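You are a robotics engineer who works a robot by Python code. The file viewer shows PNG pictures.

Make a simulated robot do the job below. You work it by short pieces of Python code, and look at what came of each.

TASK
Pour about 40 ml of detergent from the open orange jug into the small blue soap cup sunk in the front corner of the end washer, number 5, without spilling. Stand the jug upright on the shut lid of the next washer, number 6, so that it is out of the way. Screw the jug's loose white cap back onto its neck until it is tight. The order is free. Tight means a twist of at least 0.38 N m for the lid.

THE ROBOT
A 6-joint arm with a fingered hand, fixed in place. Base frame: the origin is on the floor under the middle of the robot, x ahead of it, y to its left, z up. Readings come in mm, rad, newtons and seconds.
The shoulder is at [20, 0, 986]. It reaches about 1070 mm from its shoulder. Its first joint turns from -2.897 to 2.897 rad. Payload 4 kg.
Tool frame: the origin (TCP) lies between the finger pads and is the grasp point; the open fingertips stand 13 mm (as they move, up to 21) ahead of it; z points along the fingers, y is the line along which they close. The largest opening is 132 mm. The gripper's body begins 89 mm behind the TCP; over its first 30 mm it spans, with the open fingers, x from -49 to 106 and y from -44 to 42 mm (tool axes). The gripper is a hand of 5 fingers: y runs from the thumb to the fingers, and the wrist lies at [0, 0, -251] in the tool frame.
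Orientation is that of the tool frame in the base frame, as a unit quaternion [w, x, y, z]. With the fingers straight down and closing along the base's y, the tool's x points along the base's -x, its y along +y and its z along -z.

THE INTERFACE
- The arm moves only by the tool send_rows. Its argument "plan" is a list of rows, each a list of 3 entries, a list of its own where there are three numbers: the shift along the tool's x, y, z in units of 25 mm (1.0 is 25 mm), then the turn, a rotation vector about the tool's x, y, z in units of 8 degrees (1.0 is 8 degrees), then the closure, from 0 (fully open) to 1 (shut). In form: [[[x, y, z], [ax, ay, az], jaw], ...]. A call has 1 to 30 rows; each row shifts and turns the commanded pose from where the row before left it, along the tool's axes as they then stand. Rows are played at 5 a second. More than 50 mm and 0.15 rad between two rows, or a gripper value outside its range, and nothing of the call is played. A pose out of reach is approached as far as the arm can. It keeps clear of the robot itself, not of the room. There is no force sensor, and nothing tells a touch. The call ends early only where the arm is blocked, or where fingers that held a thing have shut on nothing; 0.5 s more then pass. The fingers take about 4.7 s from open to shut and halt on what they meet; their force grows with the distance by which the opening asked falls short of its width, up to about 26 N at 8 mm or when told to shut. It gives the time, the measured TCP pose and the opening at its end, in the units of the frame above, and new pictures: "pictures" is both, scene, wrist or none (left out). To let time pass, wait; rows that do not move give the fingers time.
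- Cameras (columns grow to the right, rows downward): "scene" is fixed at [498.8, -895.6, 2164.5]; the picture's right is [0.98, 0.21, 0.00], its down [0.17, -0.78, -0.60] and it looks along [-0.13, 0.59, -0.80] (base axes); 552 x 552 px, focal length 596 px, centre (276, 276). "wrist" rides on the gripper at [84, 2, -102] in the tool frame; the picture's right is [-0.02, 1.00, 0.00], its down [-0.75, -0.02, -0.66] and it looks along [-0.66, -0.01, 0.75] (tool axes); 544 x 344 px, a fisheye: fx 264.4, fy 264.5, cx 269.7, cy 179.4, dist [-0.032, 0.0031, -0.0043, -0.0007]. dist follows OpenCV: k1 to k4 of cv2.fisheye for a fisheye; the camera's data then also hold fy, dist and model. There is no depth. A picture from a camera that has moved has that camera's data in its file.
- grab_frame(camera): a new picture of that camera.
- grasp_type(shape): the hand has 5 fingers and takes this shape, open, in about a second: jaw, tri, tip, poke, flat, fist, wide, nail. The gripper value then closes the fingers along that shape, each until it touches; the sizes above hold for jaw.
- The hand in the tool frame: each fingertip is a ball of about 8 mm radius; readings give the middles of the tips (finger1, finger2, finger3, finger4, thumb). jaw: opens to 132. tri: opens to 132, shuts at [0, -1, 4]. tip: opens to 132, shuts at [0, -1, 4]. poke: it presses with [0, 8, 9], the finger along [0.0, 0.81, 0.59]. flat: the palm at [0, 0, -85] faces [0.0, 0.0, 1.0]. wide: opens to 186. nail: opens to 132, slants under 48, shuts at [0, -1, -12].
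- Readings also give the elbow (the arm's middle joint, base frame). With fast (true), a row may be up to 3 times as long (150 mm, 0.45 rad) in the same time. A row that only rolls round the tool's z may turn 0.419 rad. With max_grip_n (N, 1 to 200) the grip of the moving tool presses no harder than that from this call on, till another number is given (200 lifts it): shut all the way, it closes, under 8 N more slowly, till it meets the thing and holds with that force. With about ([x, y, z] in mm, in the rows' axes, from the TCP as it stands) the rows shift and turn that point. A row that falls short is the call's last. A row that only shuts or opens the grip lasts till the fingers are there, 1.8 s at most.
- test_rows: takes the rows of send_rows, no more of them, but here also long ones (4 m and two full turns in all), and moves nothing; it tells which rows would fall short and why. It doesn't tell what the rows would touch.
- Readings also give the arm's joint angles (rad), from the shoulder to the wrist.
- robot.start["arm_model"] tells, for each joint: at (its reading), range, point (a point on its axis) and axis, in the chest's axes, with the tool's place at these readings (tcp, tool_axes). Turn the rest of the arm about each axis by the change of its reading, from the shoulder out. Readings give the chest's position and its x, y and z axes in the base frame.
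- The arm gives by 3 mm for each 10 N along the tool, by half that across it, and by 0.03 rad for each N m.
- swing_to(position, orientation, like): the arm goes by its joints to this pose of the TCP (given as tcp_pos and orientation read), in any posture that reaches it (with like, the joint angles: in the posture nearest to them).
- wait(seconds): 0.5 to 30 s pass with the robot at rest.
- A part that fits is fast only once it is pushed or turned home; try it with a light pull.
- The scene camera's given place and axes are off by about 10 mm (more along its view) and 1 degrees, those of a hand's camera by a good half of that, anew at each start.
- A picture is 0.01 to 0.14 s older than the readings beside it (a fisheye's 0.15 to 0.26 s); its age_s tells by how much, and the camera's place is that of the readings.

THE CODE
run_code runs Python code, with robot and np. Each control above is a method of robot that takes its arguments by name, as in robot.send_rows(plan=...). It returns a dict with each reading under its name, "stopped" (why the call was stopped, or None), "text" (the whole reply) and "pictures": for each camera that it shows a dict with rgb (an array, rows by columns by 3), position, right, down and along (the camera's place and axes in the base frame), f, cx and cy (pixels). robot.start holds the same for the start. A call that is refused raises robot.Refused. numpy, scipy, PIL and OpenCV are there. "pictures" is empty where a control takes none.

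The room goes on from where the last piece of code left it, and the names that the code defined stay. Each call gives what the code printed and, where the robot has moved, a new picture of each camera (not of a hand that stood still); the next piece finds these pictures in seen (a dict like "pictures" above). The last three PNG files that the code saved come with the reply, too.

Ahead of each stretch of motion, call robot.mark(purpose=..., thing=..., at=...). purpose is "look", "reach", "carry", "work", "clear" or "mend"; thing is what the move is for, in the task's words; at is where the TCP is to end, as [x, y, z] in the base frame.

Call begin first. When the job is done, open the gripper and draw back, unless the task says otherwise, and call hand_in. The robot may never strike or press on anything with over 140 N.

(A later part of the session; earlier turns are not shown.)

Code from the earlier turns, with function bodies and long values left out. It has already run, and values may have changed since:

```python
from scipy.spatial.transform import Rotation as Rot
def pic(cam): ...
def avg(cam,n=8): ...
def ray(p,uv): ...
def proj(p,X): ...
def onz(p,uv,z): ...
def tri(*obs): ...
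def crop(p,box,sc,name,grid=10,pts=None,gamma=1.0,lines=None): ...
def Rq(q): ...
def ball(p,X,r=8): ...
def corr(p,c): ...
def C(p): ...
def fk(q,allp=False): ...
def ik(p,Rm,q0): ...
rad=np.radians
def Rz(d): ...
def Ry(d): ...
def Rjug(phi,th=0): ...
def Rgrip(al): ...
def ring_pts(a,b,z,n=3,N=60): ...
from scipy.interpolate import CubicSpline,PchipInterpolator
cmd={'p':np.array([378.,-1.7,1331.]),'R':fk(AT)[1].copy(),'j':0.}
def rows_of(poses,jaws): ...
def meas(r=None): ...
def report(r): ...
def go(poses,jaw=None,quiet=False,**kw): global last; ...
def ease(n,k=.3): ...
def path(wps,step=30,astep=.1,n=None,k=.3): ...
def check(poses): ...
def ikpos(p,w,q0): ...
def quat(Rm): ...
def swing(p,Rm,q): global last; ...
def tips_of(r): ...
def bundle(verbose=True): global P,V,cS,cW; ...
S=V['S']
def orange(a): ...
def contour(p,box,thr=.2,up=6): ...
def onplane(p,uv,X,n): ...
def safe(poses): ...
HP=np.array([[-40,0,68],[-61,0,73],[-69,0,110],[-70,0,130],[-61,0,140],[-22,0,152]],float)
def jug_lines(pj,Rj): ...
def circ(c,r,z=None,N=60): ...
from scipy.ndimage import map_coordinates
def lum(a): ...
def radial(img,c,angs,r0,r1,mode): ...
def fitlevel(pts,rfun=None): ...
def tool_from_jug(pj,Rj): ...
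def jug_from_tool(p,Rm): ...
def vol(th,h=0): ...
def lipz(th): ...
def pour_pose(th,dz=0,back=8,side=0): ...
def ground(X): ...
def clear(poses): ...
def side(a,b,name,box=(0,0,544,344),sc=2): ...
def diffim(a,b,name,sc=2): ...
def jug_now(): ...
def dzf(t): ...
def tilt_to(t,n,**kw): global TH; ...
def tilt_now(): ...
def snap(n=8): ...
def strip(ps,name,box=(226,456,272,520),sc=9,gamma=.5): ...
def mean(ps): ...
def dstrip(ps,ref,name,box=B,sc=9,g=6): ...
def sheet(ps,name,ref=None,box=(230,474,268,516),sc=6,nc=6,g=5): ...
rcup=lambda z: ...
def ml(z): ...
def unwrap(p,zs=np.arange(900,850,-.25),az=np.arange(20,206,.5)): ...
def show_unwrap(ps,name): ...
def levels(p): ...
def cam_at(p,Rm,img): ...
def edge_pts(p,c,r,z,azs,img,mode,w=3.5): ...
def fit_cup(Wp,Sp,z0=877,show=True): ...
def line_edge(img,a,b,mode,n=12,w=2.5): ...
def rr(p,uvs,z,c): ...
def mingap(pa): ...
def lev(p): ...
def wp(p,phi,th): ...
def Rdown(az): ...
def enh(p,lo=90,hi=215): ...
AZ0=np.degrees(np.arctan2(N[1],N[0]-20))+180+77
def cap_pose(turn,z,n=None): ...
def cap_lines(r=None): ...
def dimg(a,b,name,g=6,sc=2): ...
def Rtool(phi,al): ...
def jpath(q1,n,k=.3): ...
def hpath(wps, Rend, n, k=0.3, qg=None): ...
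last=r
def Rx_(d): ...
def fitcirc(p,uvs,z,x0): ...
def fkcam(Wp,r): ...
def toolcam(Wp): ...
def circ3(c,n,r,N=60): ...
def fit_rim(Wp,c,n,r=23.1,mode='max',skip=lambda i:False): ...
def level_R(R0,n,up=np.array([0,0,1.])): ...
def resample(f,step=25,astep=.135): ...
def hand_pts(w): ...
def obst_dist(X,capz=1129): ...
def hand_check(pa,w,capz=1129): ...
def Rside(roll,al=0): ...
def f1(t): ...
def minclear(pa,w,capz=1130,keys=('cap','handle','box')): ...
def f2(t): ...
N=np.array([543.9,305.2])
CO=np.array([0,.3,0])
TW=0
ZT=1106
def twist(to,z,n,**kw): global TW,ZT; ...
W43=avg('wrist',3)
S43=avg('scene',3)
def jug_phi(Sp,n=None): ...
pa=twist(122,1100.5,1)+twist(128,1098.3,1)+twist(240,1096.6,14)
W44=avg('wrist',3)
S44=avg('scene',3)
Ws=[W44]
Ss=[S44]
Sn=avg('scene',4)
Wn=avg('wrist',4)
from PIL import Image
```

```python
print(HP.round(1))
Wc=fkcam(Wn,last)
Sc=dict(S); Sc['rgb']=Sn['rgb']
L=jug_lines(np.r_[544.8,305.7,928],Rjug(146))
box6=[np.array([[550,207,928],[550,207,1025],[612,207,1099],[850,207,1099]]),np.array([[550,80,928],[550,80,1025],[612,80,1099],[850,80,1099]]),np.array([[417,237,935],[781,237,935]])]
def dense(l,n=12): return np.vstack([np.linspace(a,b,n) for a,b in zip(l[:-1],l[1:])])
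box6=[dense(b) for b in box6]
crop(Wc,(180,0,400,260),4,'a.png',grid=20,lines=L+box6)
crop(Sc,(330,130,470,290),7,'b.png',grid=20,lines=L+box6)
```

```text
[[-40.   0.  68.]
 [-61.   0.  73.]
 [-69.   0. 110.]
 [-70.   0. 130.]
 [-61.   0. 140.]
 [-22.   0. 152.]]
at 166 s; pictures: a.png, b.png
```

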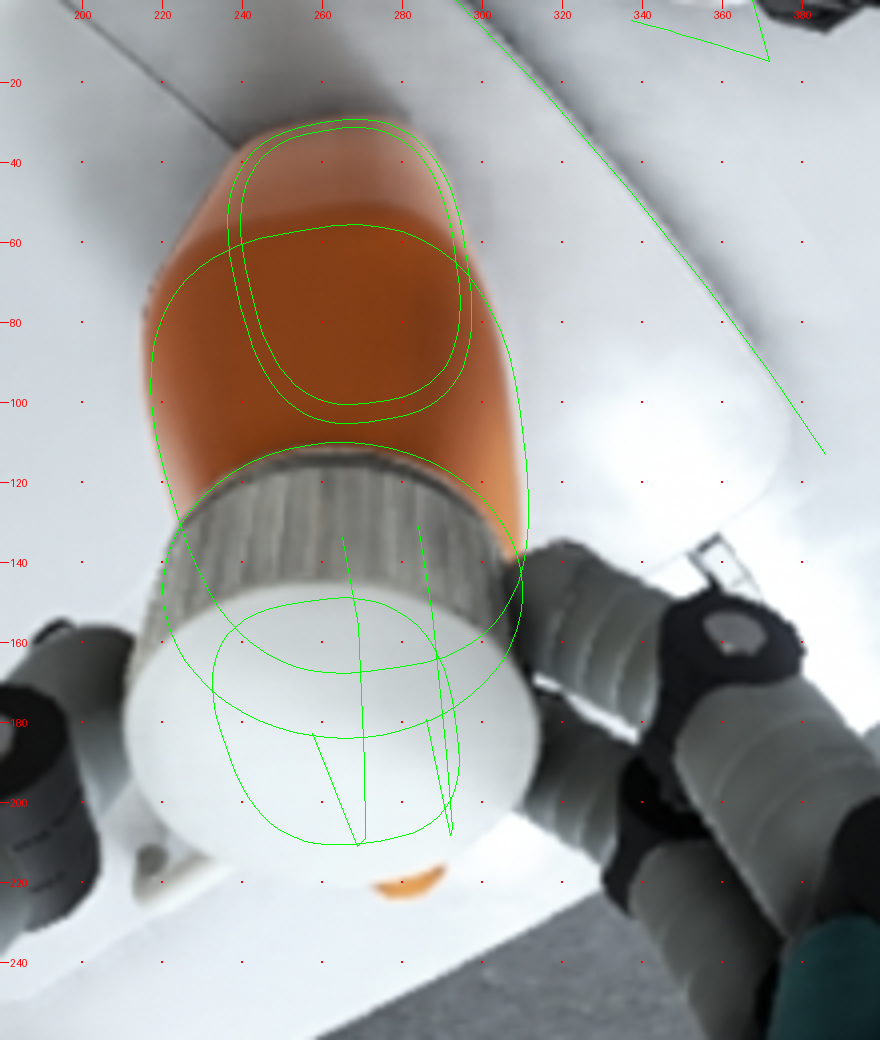

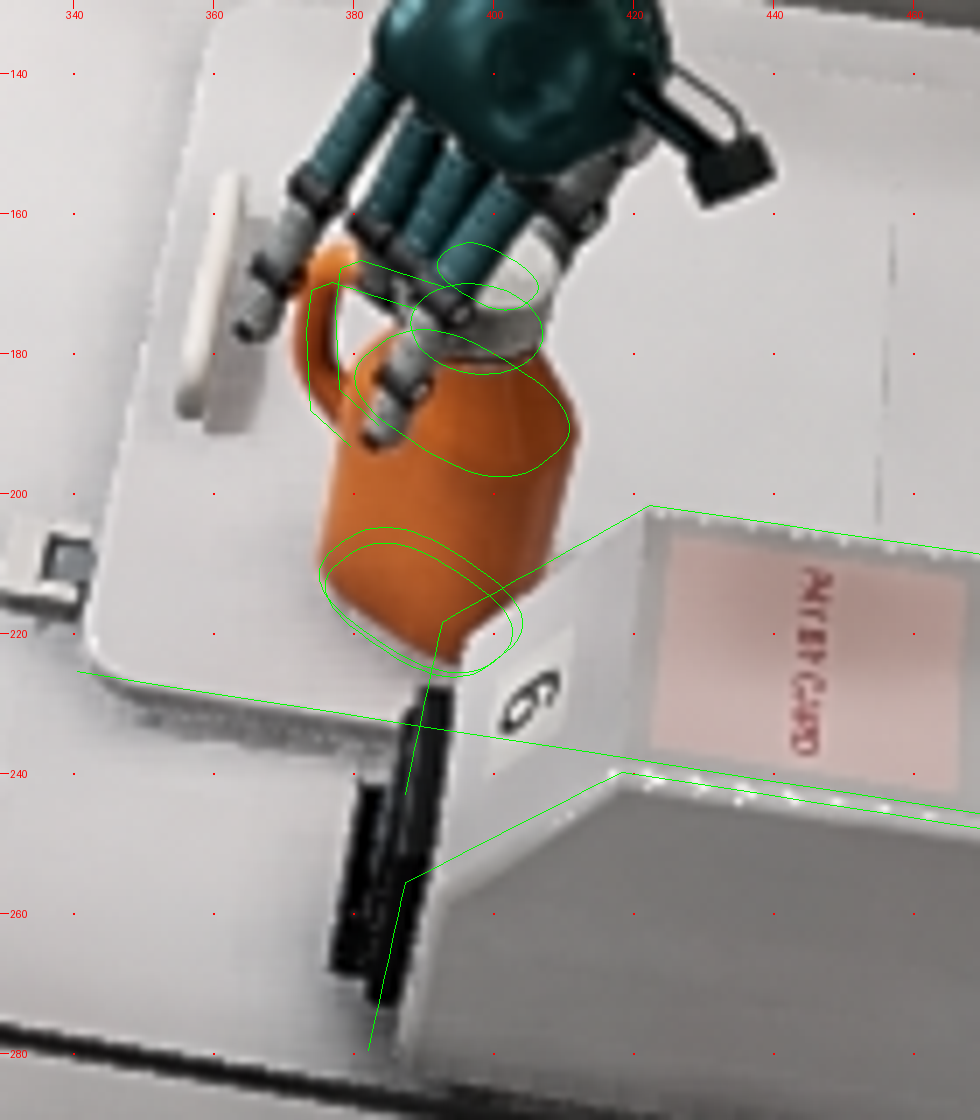

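```python
NW=np.array([574.,263.])
robot.mark(purpose='carry',thing='the orange jug, to wedge its handle against the coin box for tightening the cap',at=[574,263,1100])
pa=twist(330,1108,4)
r=go(safe(pa))
print(r['fingertips'])
W1=avg('wrist',3);S1=avg('scene',3)
side(Wn,W1,'a.png',(180,0,360,240),3)
side(Sn,S1,'b.png',(360,140,420,235),8)
```

```text
t 167.0 stop None tcp [ 542.9  305.  1109.1] err [-1.2 -0.4  1.1] fkerr [-0.7 -0.2  1.5] rot [-0.002  0.001 -0.001] fkrot [-0.0016, 0.0002, -0.0008] w 39.4 q [-0.529, 0.483, 0.0, 1.225, 0.005, 1.435, 2.84]
[[34.8, 78.7, 3.3], [11.9, 25.7, 5.6], [-11.6, 25.0, 4.4], [-34.9, 77.8, 3.4], [-0.6, -31.8, 2.0]]
at 167 s; pictures: scene, wrist, a.png, b.png
```

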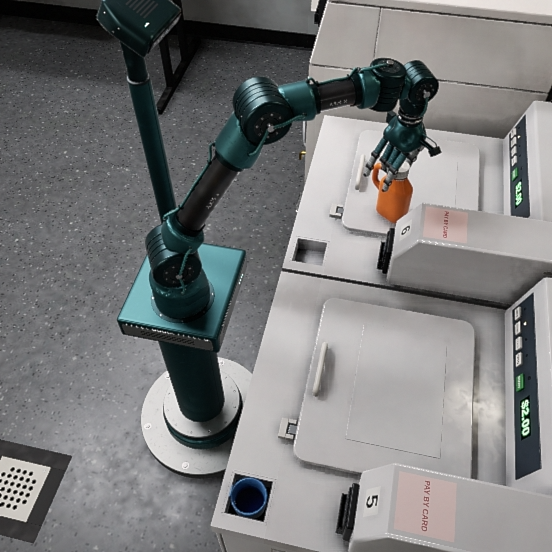

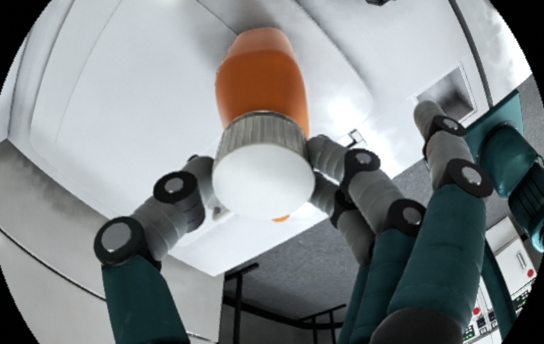

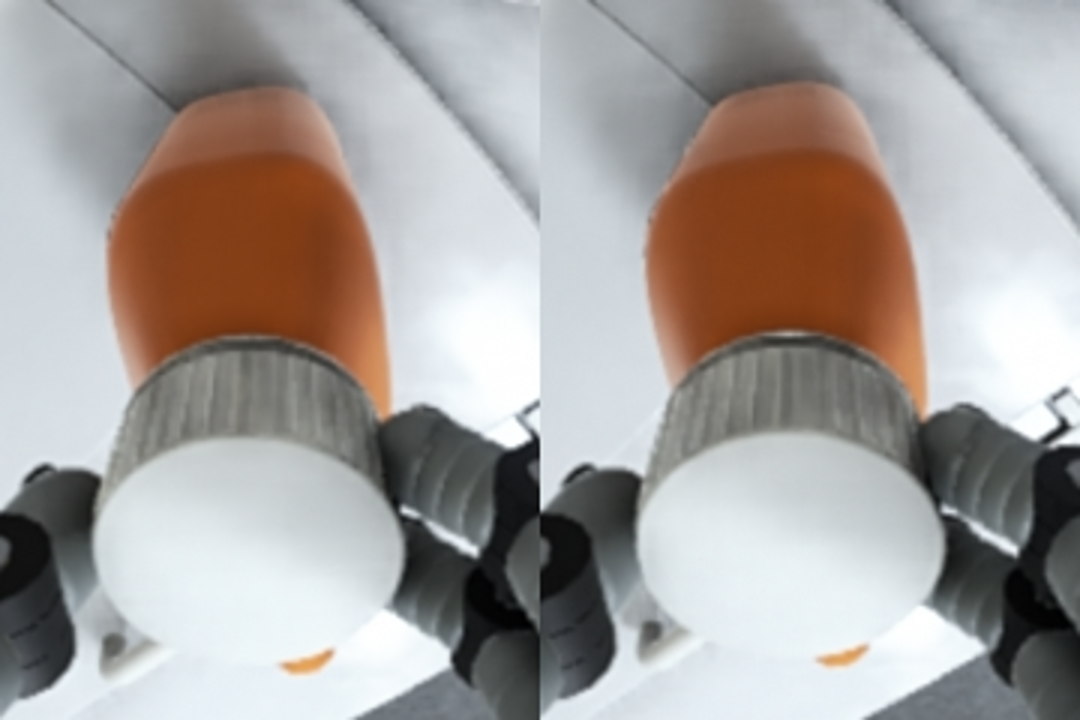

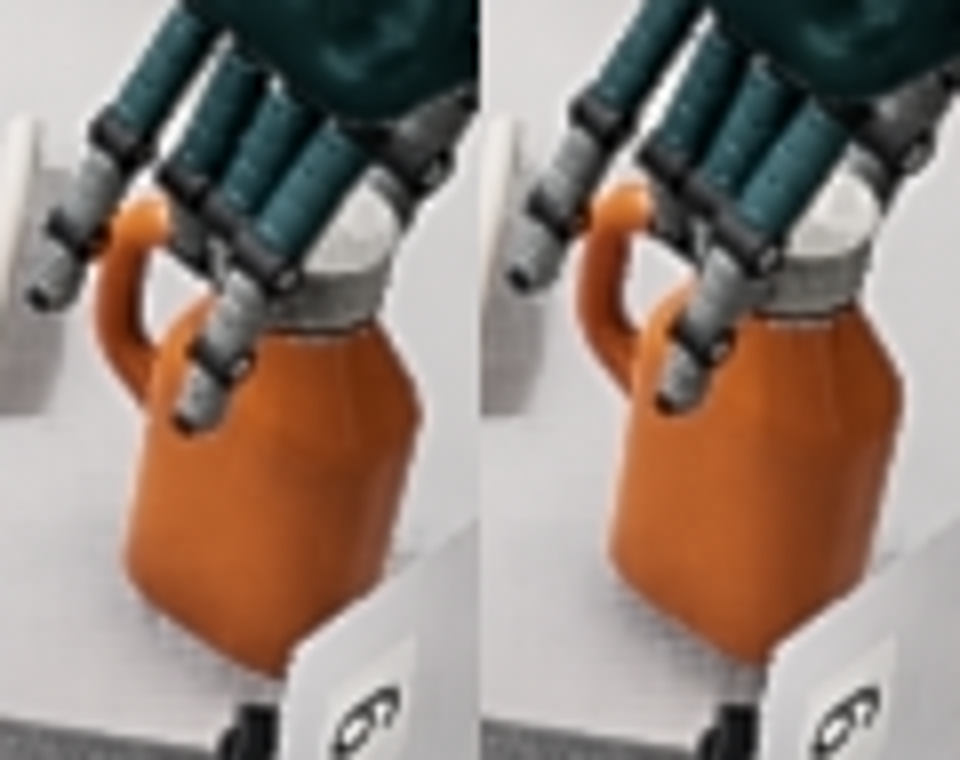

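```python
N0=N.copy()
def sm(x): x=np.clip(x,0,1);return x*x*(3-2*x)
n=30;ts=ease(n,.2)
pa=[cap_pose(330-195*t,1108-4*sm((t-.75)/.25),N0+np.array([sm((t-.3)/.7),sm((t-.62)/.38)])*(NW-N0)) for t in ts]
print(np.diff(np.r_[0,ts]).max()*195)
# clearances: handle to the box face, hand to the box
H=hand_pts(40)
for t,(p,Rm) in zip(ts,pa):
    ph=146+195*t; hy=p[1]+70*np.sin(rad(ph))-9; hx=p[0]+70*np.cos(rad(ph))
    print(round(ph),p.round(),'handle',round(hx),round(hy-207),'hand-box',round(float((obst_dist(p+H[:,:3]@Rm.T)['box']-H[:,3]).min())))
print(robot.test_rows(plan=rows_of(pa,[1]*n))['text'])
print(ik(*pa[-1],np.r_[last['joint angles'][:6],-.5]))
```

```text
8.029411764706039
147 [ 544.  305. 1108.] handle 485 128 hand-box 75
149 [ 544.  305. 1108.] handle 484 125 hand-box 72
153 [ 544.  305. 1108.] handle 482 121 hand-box 67
158 [ 544.  305. 1108.] handle 479 116 hand-box 61
164 [ 544.  305. 1108.] handle 477 109 hand-box 53
171 [ 544.  305. 1108.] handle 475 100 hand-box 44
179 [ 544.  305. 1108.] handle 474 90 hand-box 34
187 [ 544.  305. 1108.] handle 474 80 hand-box 25
195 [ 544.  305. 1108.] handle 476 71 hand-box 18
203 [ 544.  305. 1108.] handle 480 62 hand-box 12
211 [ 544.  305. 1108.] handle 484 53 hand-box 18
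220 [ 545.  305. 1108.] handle 491 45 hand-box 26
228 [ 546.  305. 1108.] handle 499 38 hand-box 25
236 [ 548.  305. 1108.] handle 508 32 hand-box 14
244 [ 550.  305. 1108.] handle 519 27 hand-box 12
252 [ 552.  305. 1108.] handle 530 23 hand-box 18
260 [ 554.  305. 1108.] handle 542 20 hand-box 27
268 [ 557.  305. 1108.] handle 554 19 hand-box 38
276 [ 560.  304. 1108.] handle 567 18 hand-box 48
284 [ 562.  300. 1108.] handle 579 16 hand-box 56
292 [ 565.  294. 1108.] handle 591 13 hand-box 64
300 [ 567.  288. 1108.] handle 602 11 hand-box 70
308 [ 569.  281. 1107.] handle 612 9 hand-box 69
316 [ 571.  274. 1106.] handle 621 9 hand-box 61
323 [ 572.  269. 1105.] handle 628 11 hand-box 53
329 [ 573.  266. 1105.] handle 633 14 hand-box 47
334 [ 574.  264. 1104.] handle 637 17 hand-box 44
338 [ 574.  263. 1104.] handle 639 20 hand-box 41
340 [ 574.  263. 1104.] handle 640 23 hand-box 40
341 [ 574.  263. 1104.] handle 640 24 hand-box 40
every row is in reach
fingertips at the last pose, as now bent (base frame): [[580.0, 348.0, 1102.0], [576.0, 291.0, 1100.0], [597.0, 279.0, 1100.0], [642.0, 315.0, 1101.0], [560.0, 235.0, 1103.0]]
(array([-0.443,  0.5  ,  0.   ,  1.211, -0.   ,  1.43 , -0.644]), np.float64(2.2860539226031344e-13))
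at 167 s; pictures: scene, wrist
```

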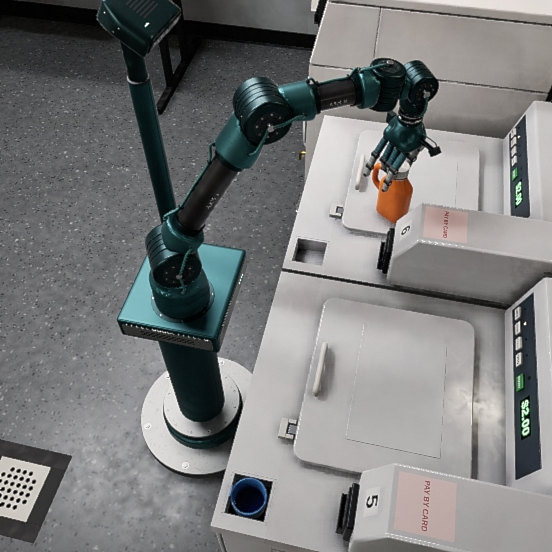

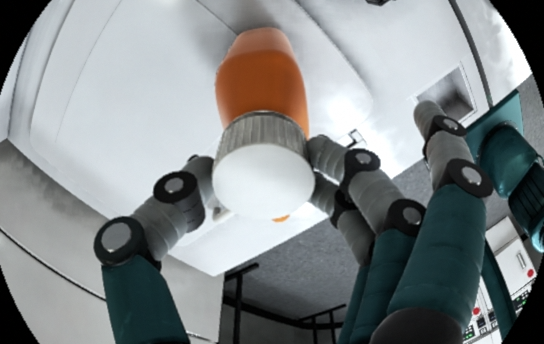

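```python
pa=[cap_pose(330-195*t,1108-3*sm((t-.8)/.2),N0+np.array([sm((t-.3)/.7),sm((t-.68)/.32)])*(NW-N0)) for t in ts]
r=go(safe(pa)); 
if not r['stopped']: TW,ZT=135,1105; N=NW.copy()
print(r['fingertips'])
W2=avg('wrist',3);S2=avg('scene',3)
Wc=fkcam(W2,last);Sc=dict(S); Sc['rgb']=S2['rgb']
box6=[dense(b) for b in [np.array([[562,207,922],[562,207,1025],[612,207,1099],[850,207,1099]]),np.array([[562,207,922],[850,207,922]]),np.array([[562,80,928],[562,80,1025],[612,80,1099],[850,80,1099]]),np.array([[417,237,935],[781,237,935]])]]
L=jug_lines(np.r_[N,932],Rjug(341))
crop(Wc,(100,0,440,300),3,'a.png',grid=20,lines=L+box6)
crop(Sc,(340,130,480,290),7,'b.png',grid=20,lines=L+box6)
side(W1,W2,'c.png',(180,0,360,240),3)
```

```text
t 173.3 stop None tcp [ 574.9  262.2 1106.8] err [ 1.  -0.5  1.8] fkerr [ 1.1 -0.   2.3] rot [0. 0. 0.] fkrot [0.0008, -0.0002, 0.0006] w 39.4 q [-0.443, 0.503, 0.0, 1.197, 0.005, 1.442, -0.648]
[[34.8, 78.7, 3.3], [11.9, 25.7, 5.6], [-11.6, 25.0, 4.4], [-34.9, 77.8, 3.4], [-0.6, -31.8, 2.0]]
at 173 s; pictures: scene, wrist, a.png, b.png, c.png
```

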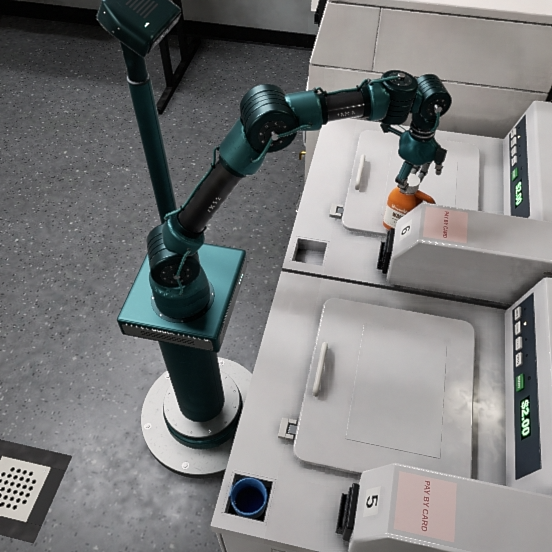

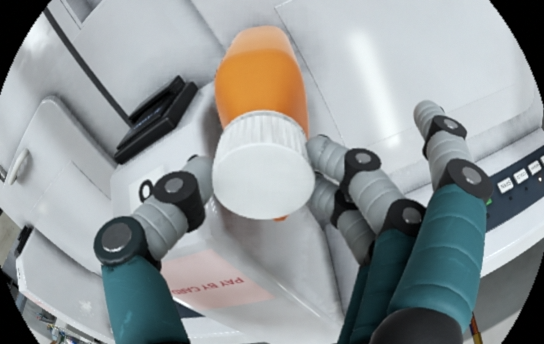

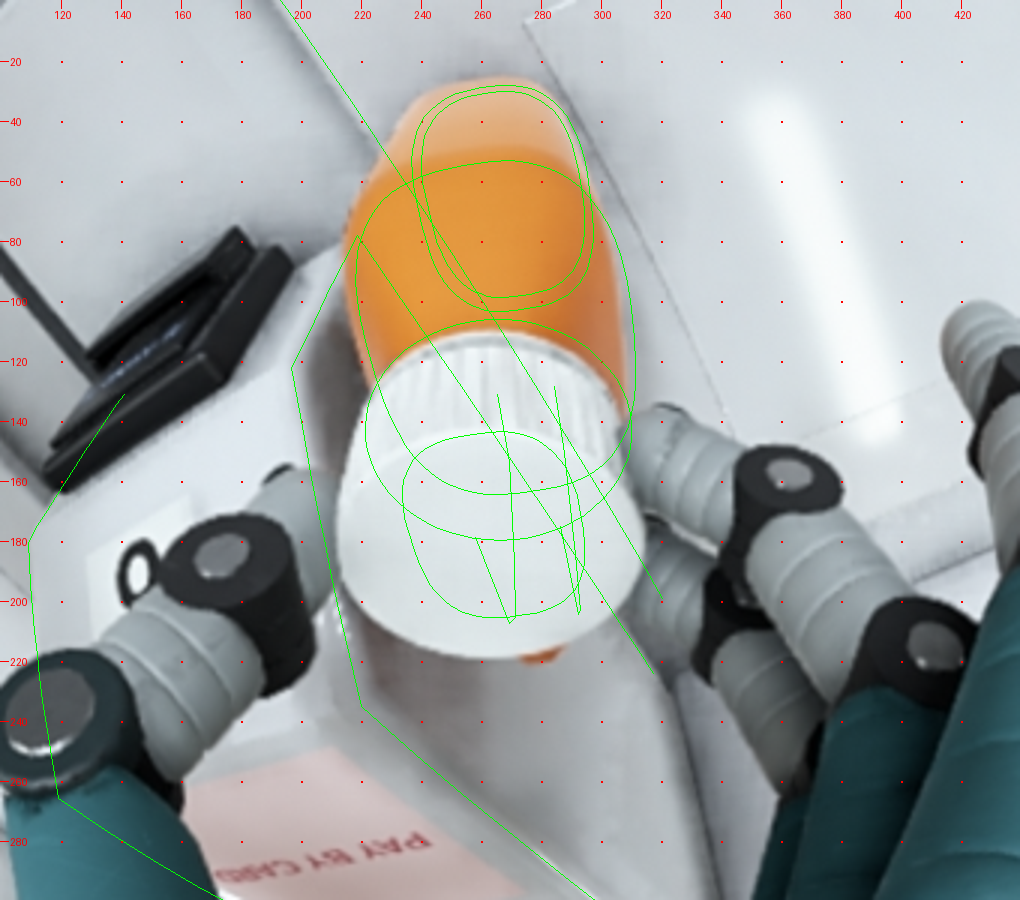

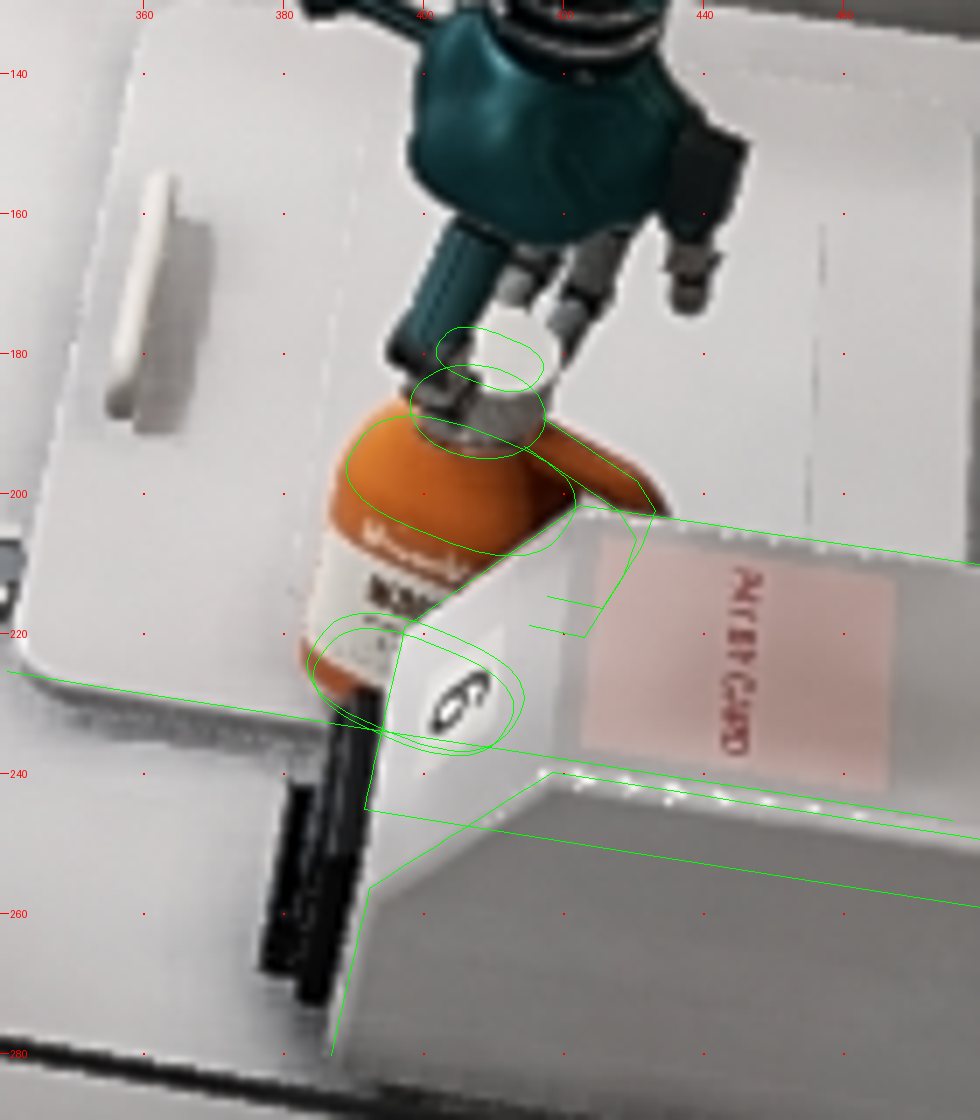

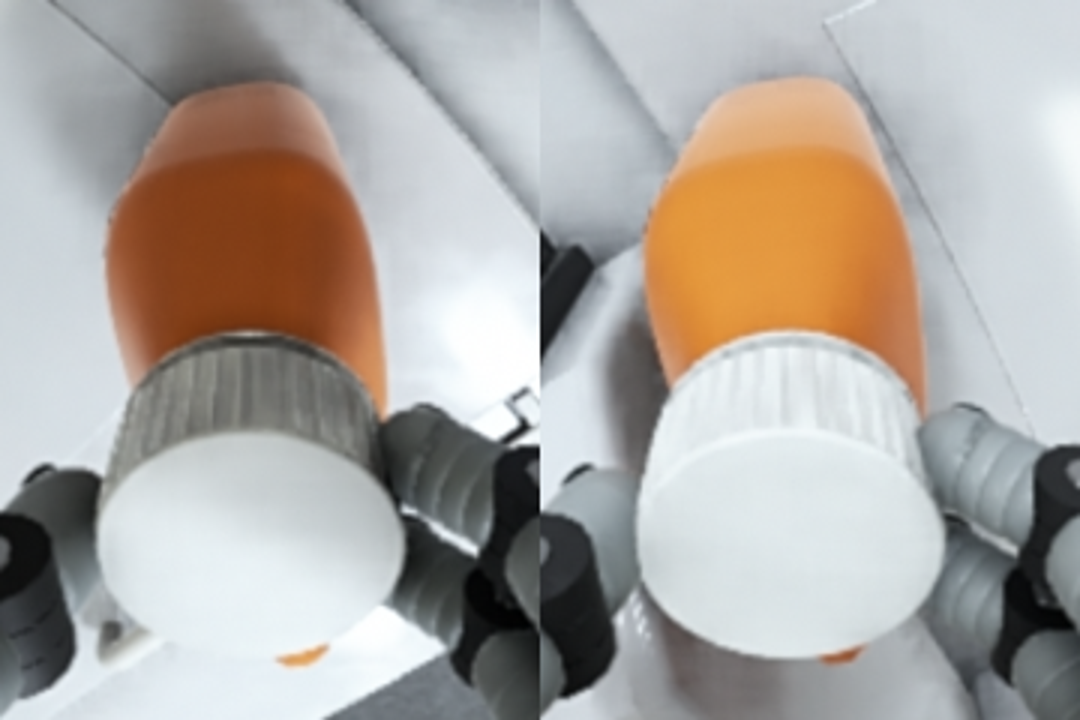

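```python
robot.mark(purpose='work',thing="the jug's white cap (screw it tight, the jug's handle wedged on the coin box)",at=[574,263,1100])
pa=twist(137,1096,3)+twist(170,1096,7)
r=go(safe(pa)); print(r['fingertips'])
W3=avg('wrist',3);S3=avg('scene',3)
Wc=fkcam(W3,last);Sc=dict(S); Sc['rgb']=S3['rgb']
L=jug_lines(np.r_[N,928],Rjug(317))
crop(Wc,(100,0,440,300),3,'a.png',grid=20,lines=L+box6)
crop(Sc,(360,140,460,250),8,'b.png',grid=20,lines=L)
side(W2,W3,'c.png',(180,0,360,240),3)
```

```text
t 175.8 stop None tcp [ 575.5  263.6 1100.6] err [1.8 0.7 4.6] fkerr [1.6 1.9 5. ] rot [-0.002 -0.003 -0.024] fkrot [-0.0033, -0.0033, -0.0244] w 39.5 q [-0.449, 0.504, 0.0, 1.213, 0.021, 1.421, -0.072]
[[34.8, 78.7, 3.3], [11.9, 25.7, 5.6], [-11.6, 25.0, 4.4], [-34.9, 77.8, 3.4], [-0.6, -31.8, 2.0]]
at 176 s; pictures: scene, wrist, a.png, b.png, c.png
```

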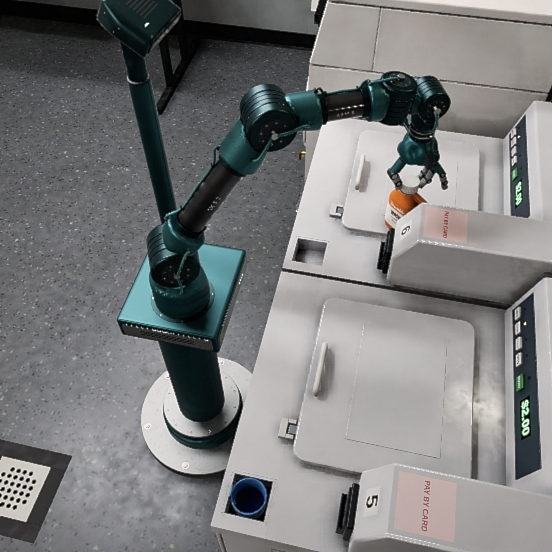

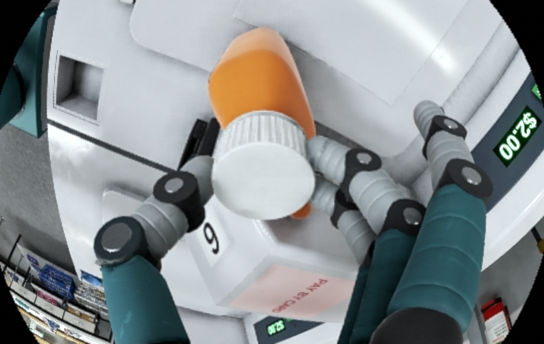

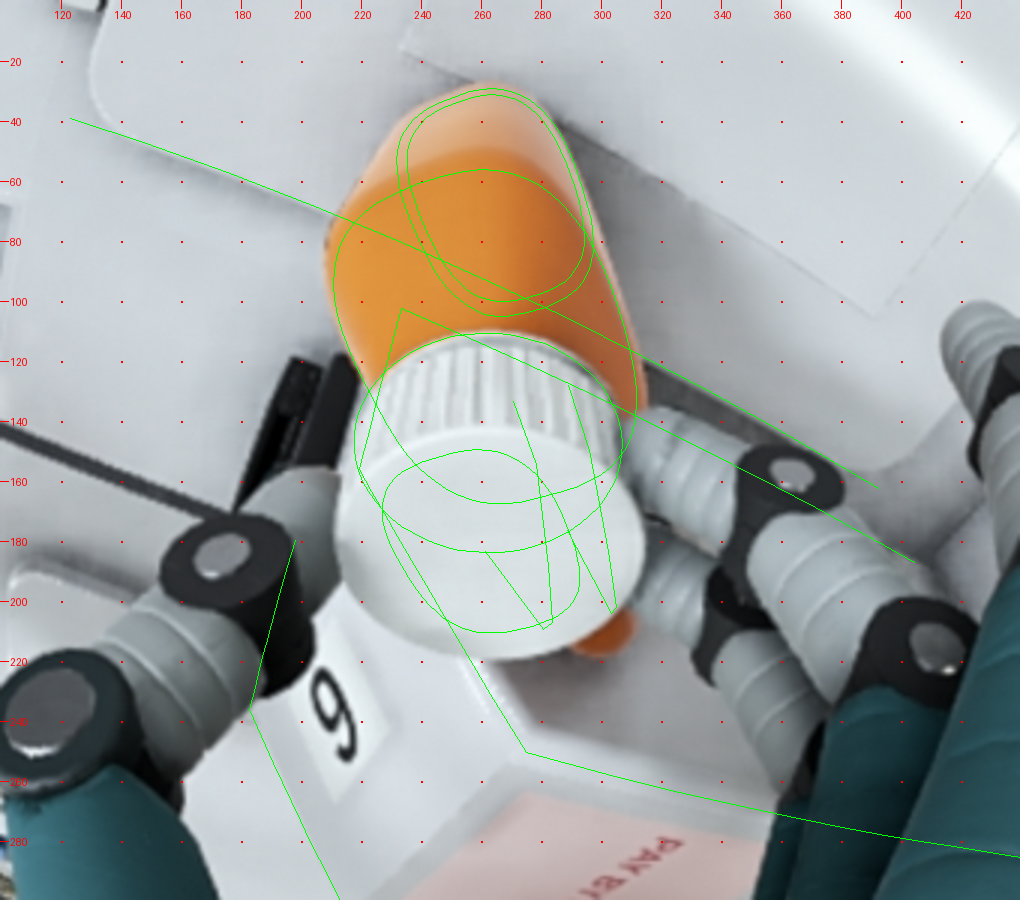

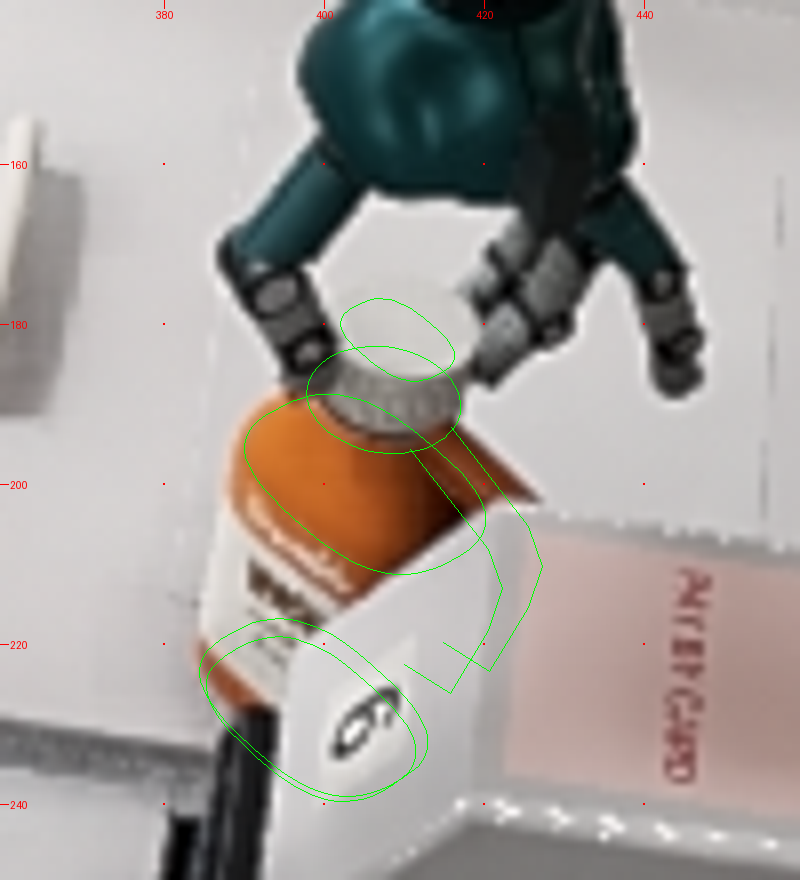

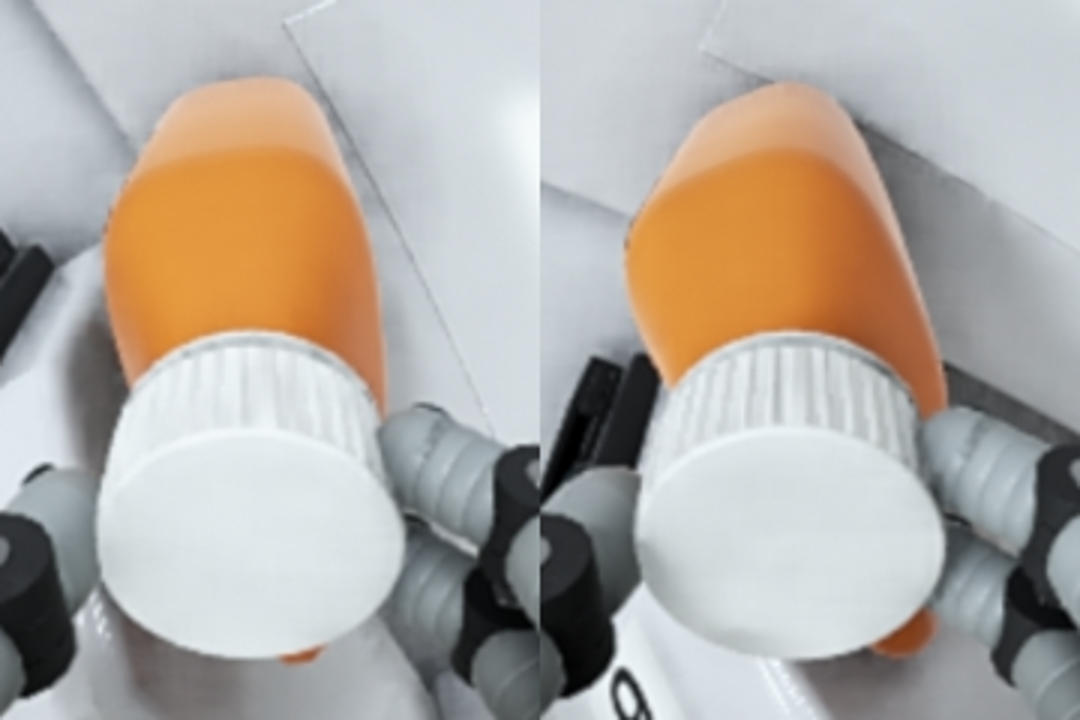

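```python
from scipy.ndimage import map_coordinates, gaussian_filter1d
def unroll(W,c=(0.3,-1.3),zs=np.arange(-3,13,.25),an=np.arange(-70,70,.25)):
    T=toolcam(W);g=np.asarray(W['rgb'],float).mean(2)
    A,Z=np.meshgrid(rad(an),zs);P=np.c_[c[0]+24*np.cos(A).ravel(),c[1]+24*np.sin(A).ravel(),Z.ravel()]
    uv=proj(T,P);return map_coordinates(g,[uv[:,1],uv[:,0]],order=3).reshape(A.shape)
crop(toolcam(W3),(190,90,340,240),6,'a.png',grid=20,gamma=3,lines=[circ((0.3,-1.3),24,z) for z in (-7,16)])
U=[unroll(W) for W in (W1,W2,W3)]
hp=lambda u:(lambda d:d/d[:,100:-100].std())(u-gaussian_filter1d(u,30,axis=1))
Image.fromarray(np.clip(128+40*np.vstack([hp(u) for u in U]),0,255).astype(np.uint8)).resize((1120,600)).save('b.png')
pr=[hp(u)[8:-8].mean(0) for u in U]
for a,b in ((0,1),(1,2)):
    cs=[(np.corrcoef(pr[a][120:-120],np.roll(pr[b],-s)[120:-120])[0,1],s*.25) for s in range(-100,101)]
    c_=np.array(cs);pk=[(round(c_[i,0],2),c_[i,1]) for i in range(1,200) if c_[i,0]>c_[i-1,0] and c_[i,0]>c_[i+1,0]];print(pk)
print(last['text'])
```

```text
[(np.float64(0.01), np.float64(-19.5)), (np.float64(0.27), np.float64(-10.25)), (np.float64(0.46), np.float64(-1.5)), (np.float64(0.54), np.float64(8.0)), (np.float64(0.52), np.float64(16.5))]
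[(np.float64(0.52), np.float64(-20.75)), (np.float64(0.58), np.float64(-11.75)), (np.float64(0.85), np.float64(-2.25)), (np.float64(0.66), np.float64(7.25)), (np.float64(0.59), np.float64(16.25))]
clock: 175.8
tcp_pos: [575.5, 263.6, 1100.6]
orientation: [0.002, 0.51, 0.86, 0.0]
grip_width: 39.5
shape: tip
fingertips: [[34.8, 78.7, 3.3], [11.9, 25.7, 5.6], [-11.6, 25.0, 4.4], [-34.9, 77.8, 3.4], [-0.6, -31.8, 2.0]]
joint angles: [-0.449, 0.504, 0.0, 1.213, 0.021, 1.421, -0.072]
elbow: [250.6, 111.7, 1362.4]
joints allow a turn about the tool's z of: [2.967, -2.967]
chest position: [0.1, -0.2, 985.3]
chest axes: [[1.0, 0.0, 0.0], [0.0, 1.0, -0.0001], [0.0, 0.0001, 1.0]]
at 176 s; pictures: a.png, b.png
```

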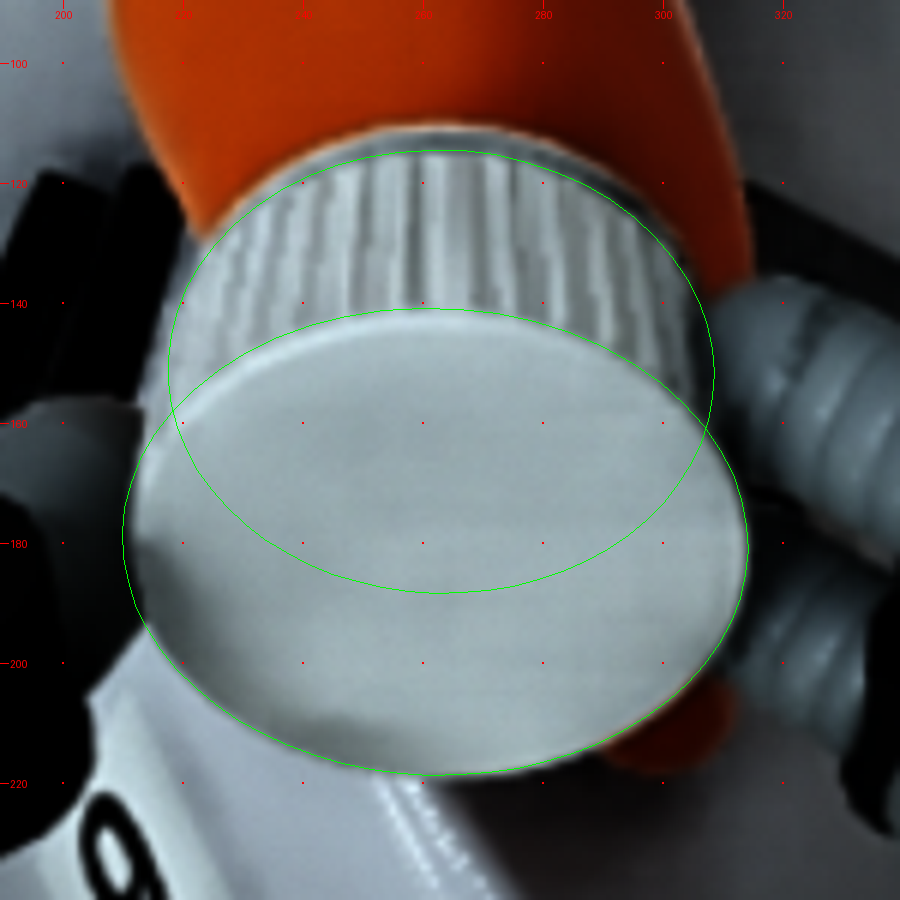

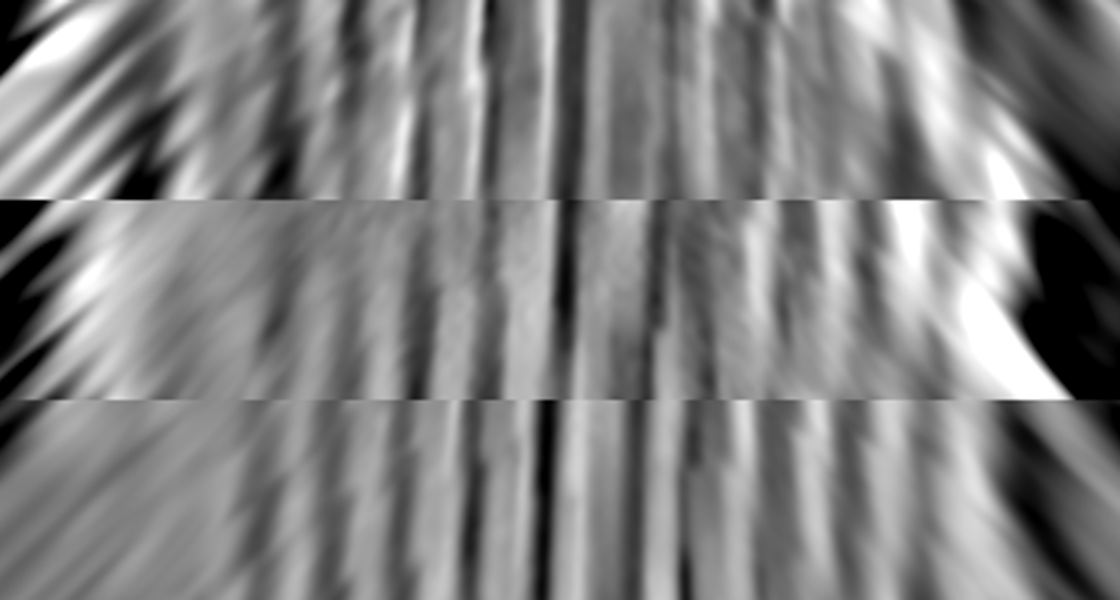

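```python
NF=np.array([543.,322.])
robot.mark(purpose='carry',thing='the capped orange jug, onto the shut lid of washer 6',at=[543,322,1101])
Rm=cmd['R'];P=lambda xy,z:(np.r_[xy,z]-Rm@CO,Rm)
n=14;ts=np.arange(1,n+1)/n
zs=PchipInterpolator([0,.22,.65,1],[1096,1107,1107,1099.3])(ts)
pa=[P(NW+sm((t-.04)/.76)*(NF-NW),z) for t,z in zip(ts,zs)]
print(np.array([p for p,_ in pa]).round(1))
r=go(safe(pa)); print(r['fingertips'])
if not r['stopped']: N=NF.copy();ZT=1099.3
W4=avg('wrist',3);S4=avg('scene',3)
Sc=dict(S); Sc['rgb']=S4['rgb']
crop(Sc,(350,120,450,230),8,'b.png',grid=20,lines=jug_lines(np.r_[N,928],Rjug(319)))
side(W3,W4,'c.png',(180,0,360,240),3)
```

```text
[[ 573.6  263.2 1100.9]
 [ 572.2  265.8 1105.1]
 [ 569.6  270.7 1107. ]
 [ 566.1  277.4 1107. ]
 [ 562.   285.1 1107. ]
 [ 557.7  293.4 1107. ]
 [ 553.4  301.5 1107. ]
 [ 549.5  309.1 1107. ]
 [ 546.2  315.3 1107. ]
 [ 543.8  319.8 1106.6]
 [ 542.8  321.8 1105.5]
 [ 542.7  321.9 1103.7]
 [ 542.7  321.9 1101.6]
 [ 542.7  321.9 1099.3]]
t 178.9 stop None tcp [ 543.8  321.3 1101.2] err [ 1.1 -0.6  1.9] fkerr [ 0.8 -0.5  2.3] rot [-0.002 -0.003 -0.001] fkrot [-0.0017, -0.0033, -0.0004] w 39.4 q [-0.555, 0.503, 0.0, 1.213, 0.023, 1.424, 0.056]
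[[34.8, 78.7, 3.3], [11.9, 25.7, 5.6], [-11.6, 25.0, 4.4], [-34.9, 77.8, 3.4], [-0.6, -31.8, 2.0]]
at 179 s; pictures: scene, wrist, b.png, c.png
```

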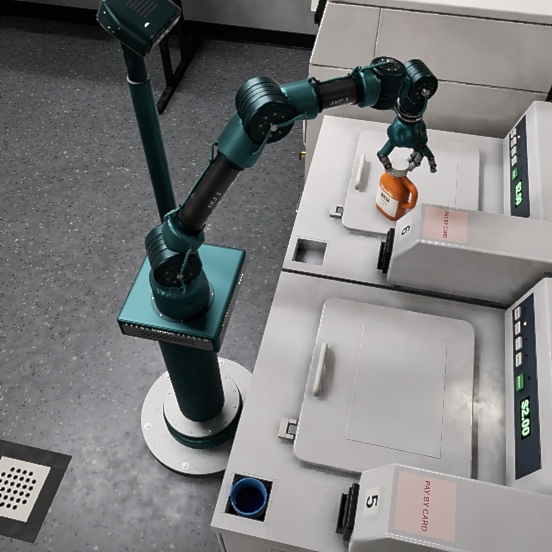

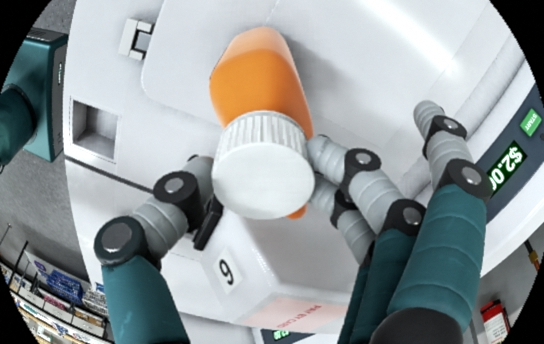

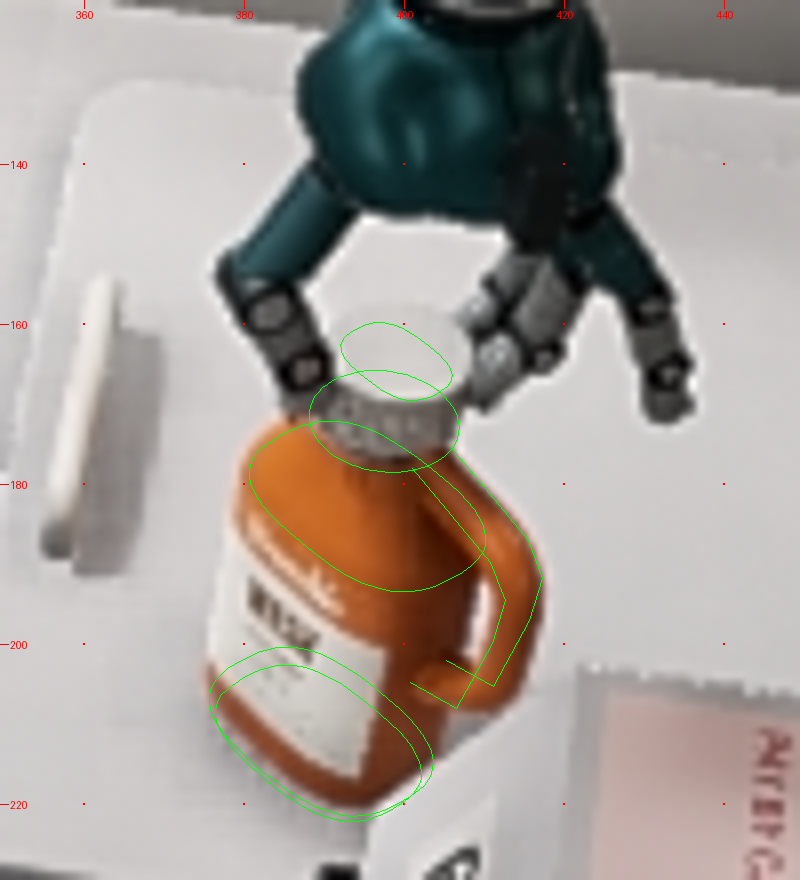

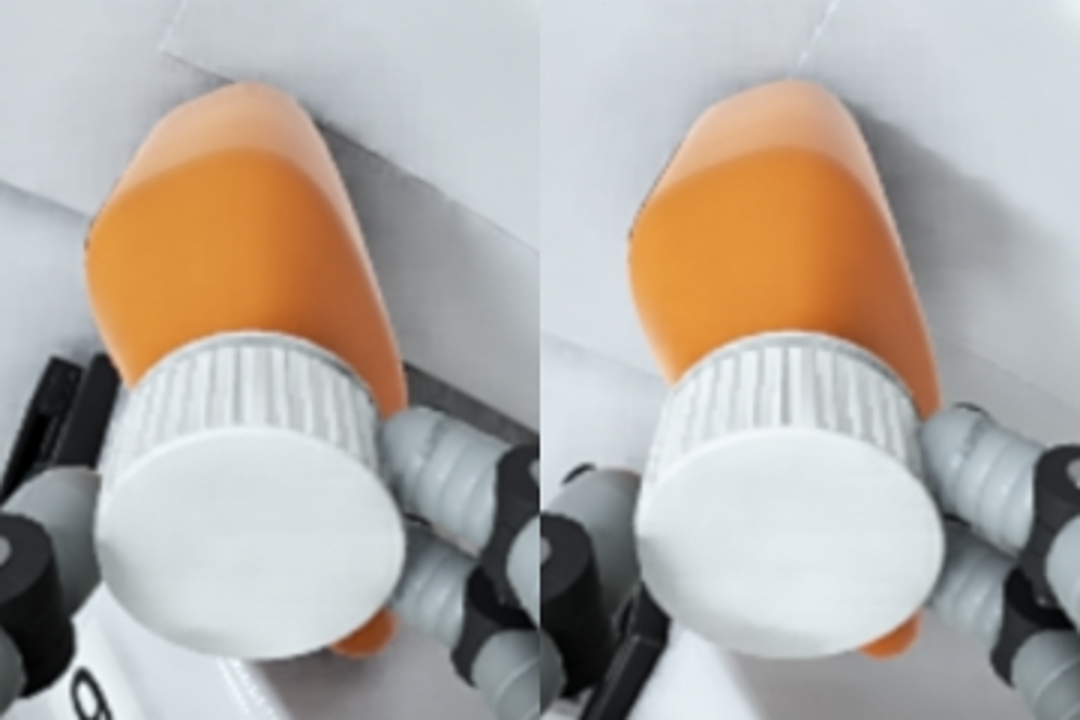

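```python
U=[unroll(W) for W in (W2,W3,W4)];pr=[hp(u)[8:-8].mean(0) for u in U]
for a,b in ((0,1),(1,2),(0,2)):
    c_=np.array([(np.corrcoef(pr[a][120:-120],np.roll(pr[b],-s)[120:-120])[0,1],s*.25) for s in range(-18,19)]);print('ribs',a,b,c_[c_[:,0].argmax()])
def handle_az(W):
    T=toolcam(W);a=np.asarray(W['rgb'],float);o=(a[...,0]-a[...,2])/(a.sum(2)+1);out=[]
    an=np.arange(-10,45,.25)
    for rr in (70,73,75):
        P_=np.c_[-rr*np.cos(rad(an)),-1.3+rr*np.sin(rad(an)),0*an+36];uv=proj(T,P_);v=map_coordinates(o,[uv[:,1],uv[:,0]],order=1);m=v>.2
        out.append((an[m].min(),an[m].max(),an[m].mean()) if m.any() else None)
    return np.array([x for x in out if x]).round(1).tolist()
for W in (W1,W2,W3,W4): print(handle_az(W))
Rm=cmd['R'];p0=cmd['p'].copy()
u=np.array([-523,-322,0.]);u/=np.linalg.norm(u)
Rend=Rot.from_rotvec(np.cross([0,0,1],u)*rad(0)).as_matrix()@Rm
pa=path([(p0+[0,0,32]+3*u,Rm),(p0+[0,0,62]+45*u,Rm),(p0+[0,0,85]+170*u,Rend)],step=22)
q=np.array(last['joint angles'])
for p,R_ in pa:
    q,e=ik(p,R_,q);print(p.round(),q.round(2))
print(robot.test_rows(plan=rows_of(pa,[.3]*len(pa)))['text'])
PH6=317;print(minclear(pa,80,1109))
```

```text
ribs 0 1 [ 0.847 -2.25 ]
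ribs 1 2 [0.969 2.75 ]
ribs 0 2 [0.839 0.25 ]
[[8.8, 11.2, 10.0]]
[[7.5, 10.5, 9.0]]
[[19.8, 27.5, 23.6], [15.5, 26.8, 21.1], [15.2, 25.5, 20.4]]
[[19.0, 24.0, 21.5], [13.2, 22.8, 18.0], [13.0, 21.2, 17.1]]
[ 543.  322. 1103.] [-0.55  0.5   0.    1.21 -0.    1.43  0.08]
[ 542.  322. 1112.] [-0.55  0.5   0.    1.19 -0.    1.45  0.08]
[ 541.  321. 1125.] [-0.55  0.5   0.    1.16 -0.    1.49  0.08]
[ 537.  318. 1139.] [-0.55  0.49  0.    1.14 -0.    1.52  0.08]
[ 522.  309. 1152.] [-0.55  0.44  0.    1.18 -0.    1.52  0.08]
[ 504.  298. 1162.] [-0.55  0.39  0.    1.24 -0.    1.52  0.08]
[ 488.  288. 1168.] [-0.55  0.34  0.    1.29 -0.    1.51  0.08]
[ 471.  278. 1173.] [-0.55  0.29  0.    1.35 -0.    1.5   0.08]
[ 454.  267. 1178.] [-0.55  0.25  0.    1.4  -0.    1.49  0.08]
[ 436.  256. 1181.] [-0.55  0.2   0.    1.46 -0.    1.48  0.08]
[ 420.  247. 1183.] [-0.55  0.16  0.    1.51 -0.    1.47  0.08]
[ 409.  239. 1184.] [-0.55  0.13  0.    1.55 -0.    1.47  0.08]
[ 401.  235. 1184.] [-0.55  0.11  0.    1.57 -0.    1.46  0.08]
[ 398.  233. 1184.] [-0.55  0.1   0.    1.58 -0.    1.46  0.08]
every row is in reach
fingertips at the last pose, as now bent (base frame): [[452.0, 299.0, 1182.0], [417.0, 255.0, 1180.0], [427.0, 233.0, 1180.0], [484.0, 237.0, 1181.0], [372.0, 218.0, 1183.0]]
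{'cap': 15.3, 'handle': 29.0, 'box': 104.5}
at 179 s; pictures: scene, wrist
```

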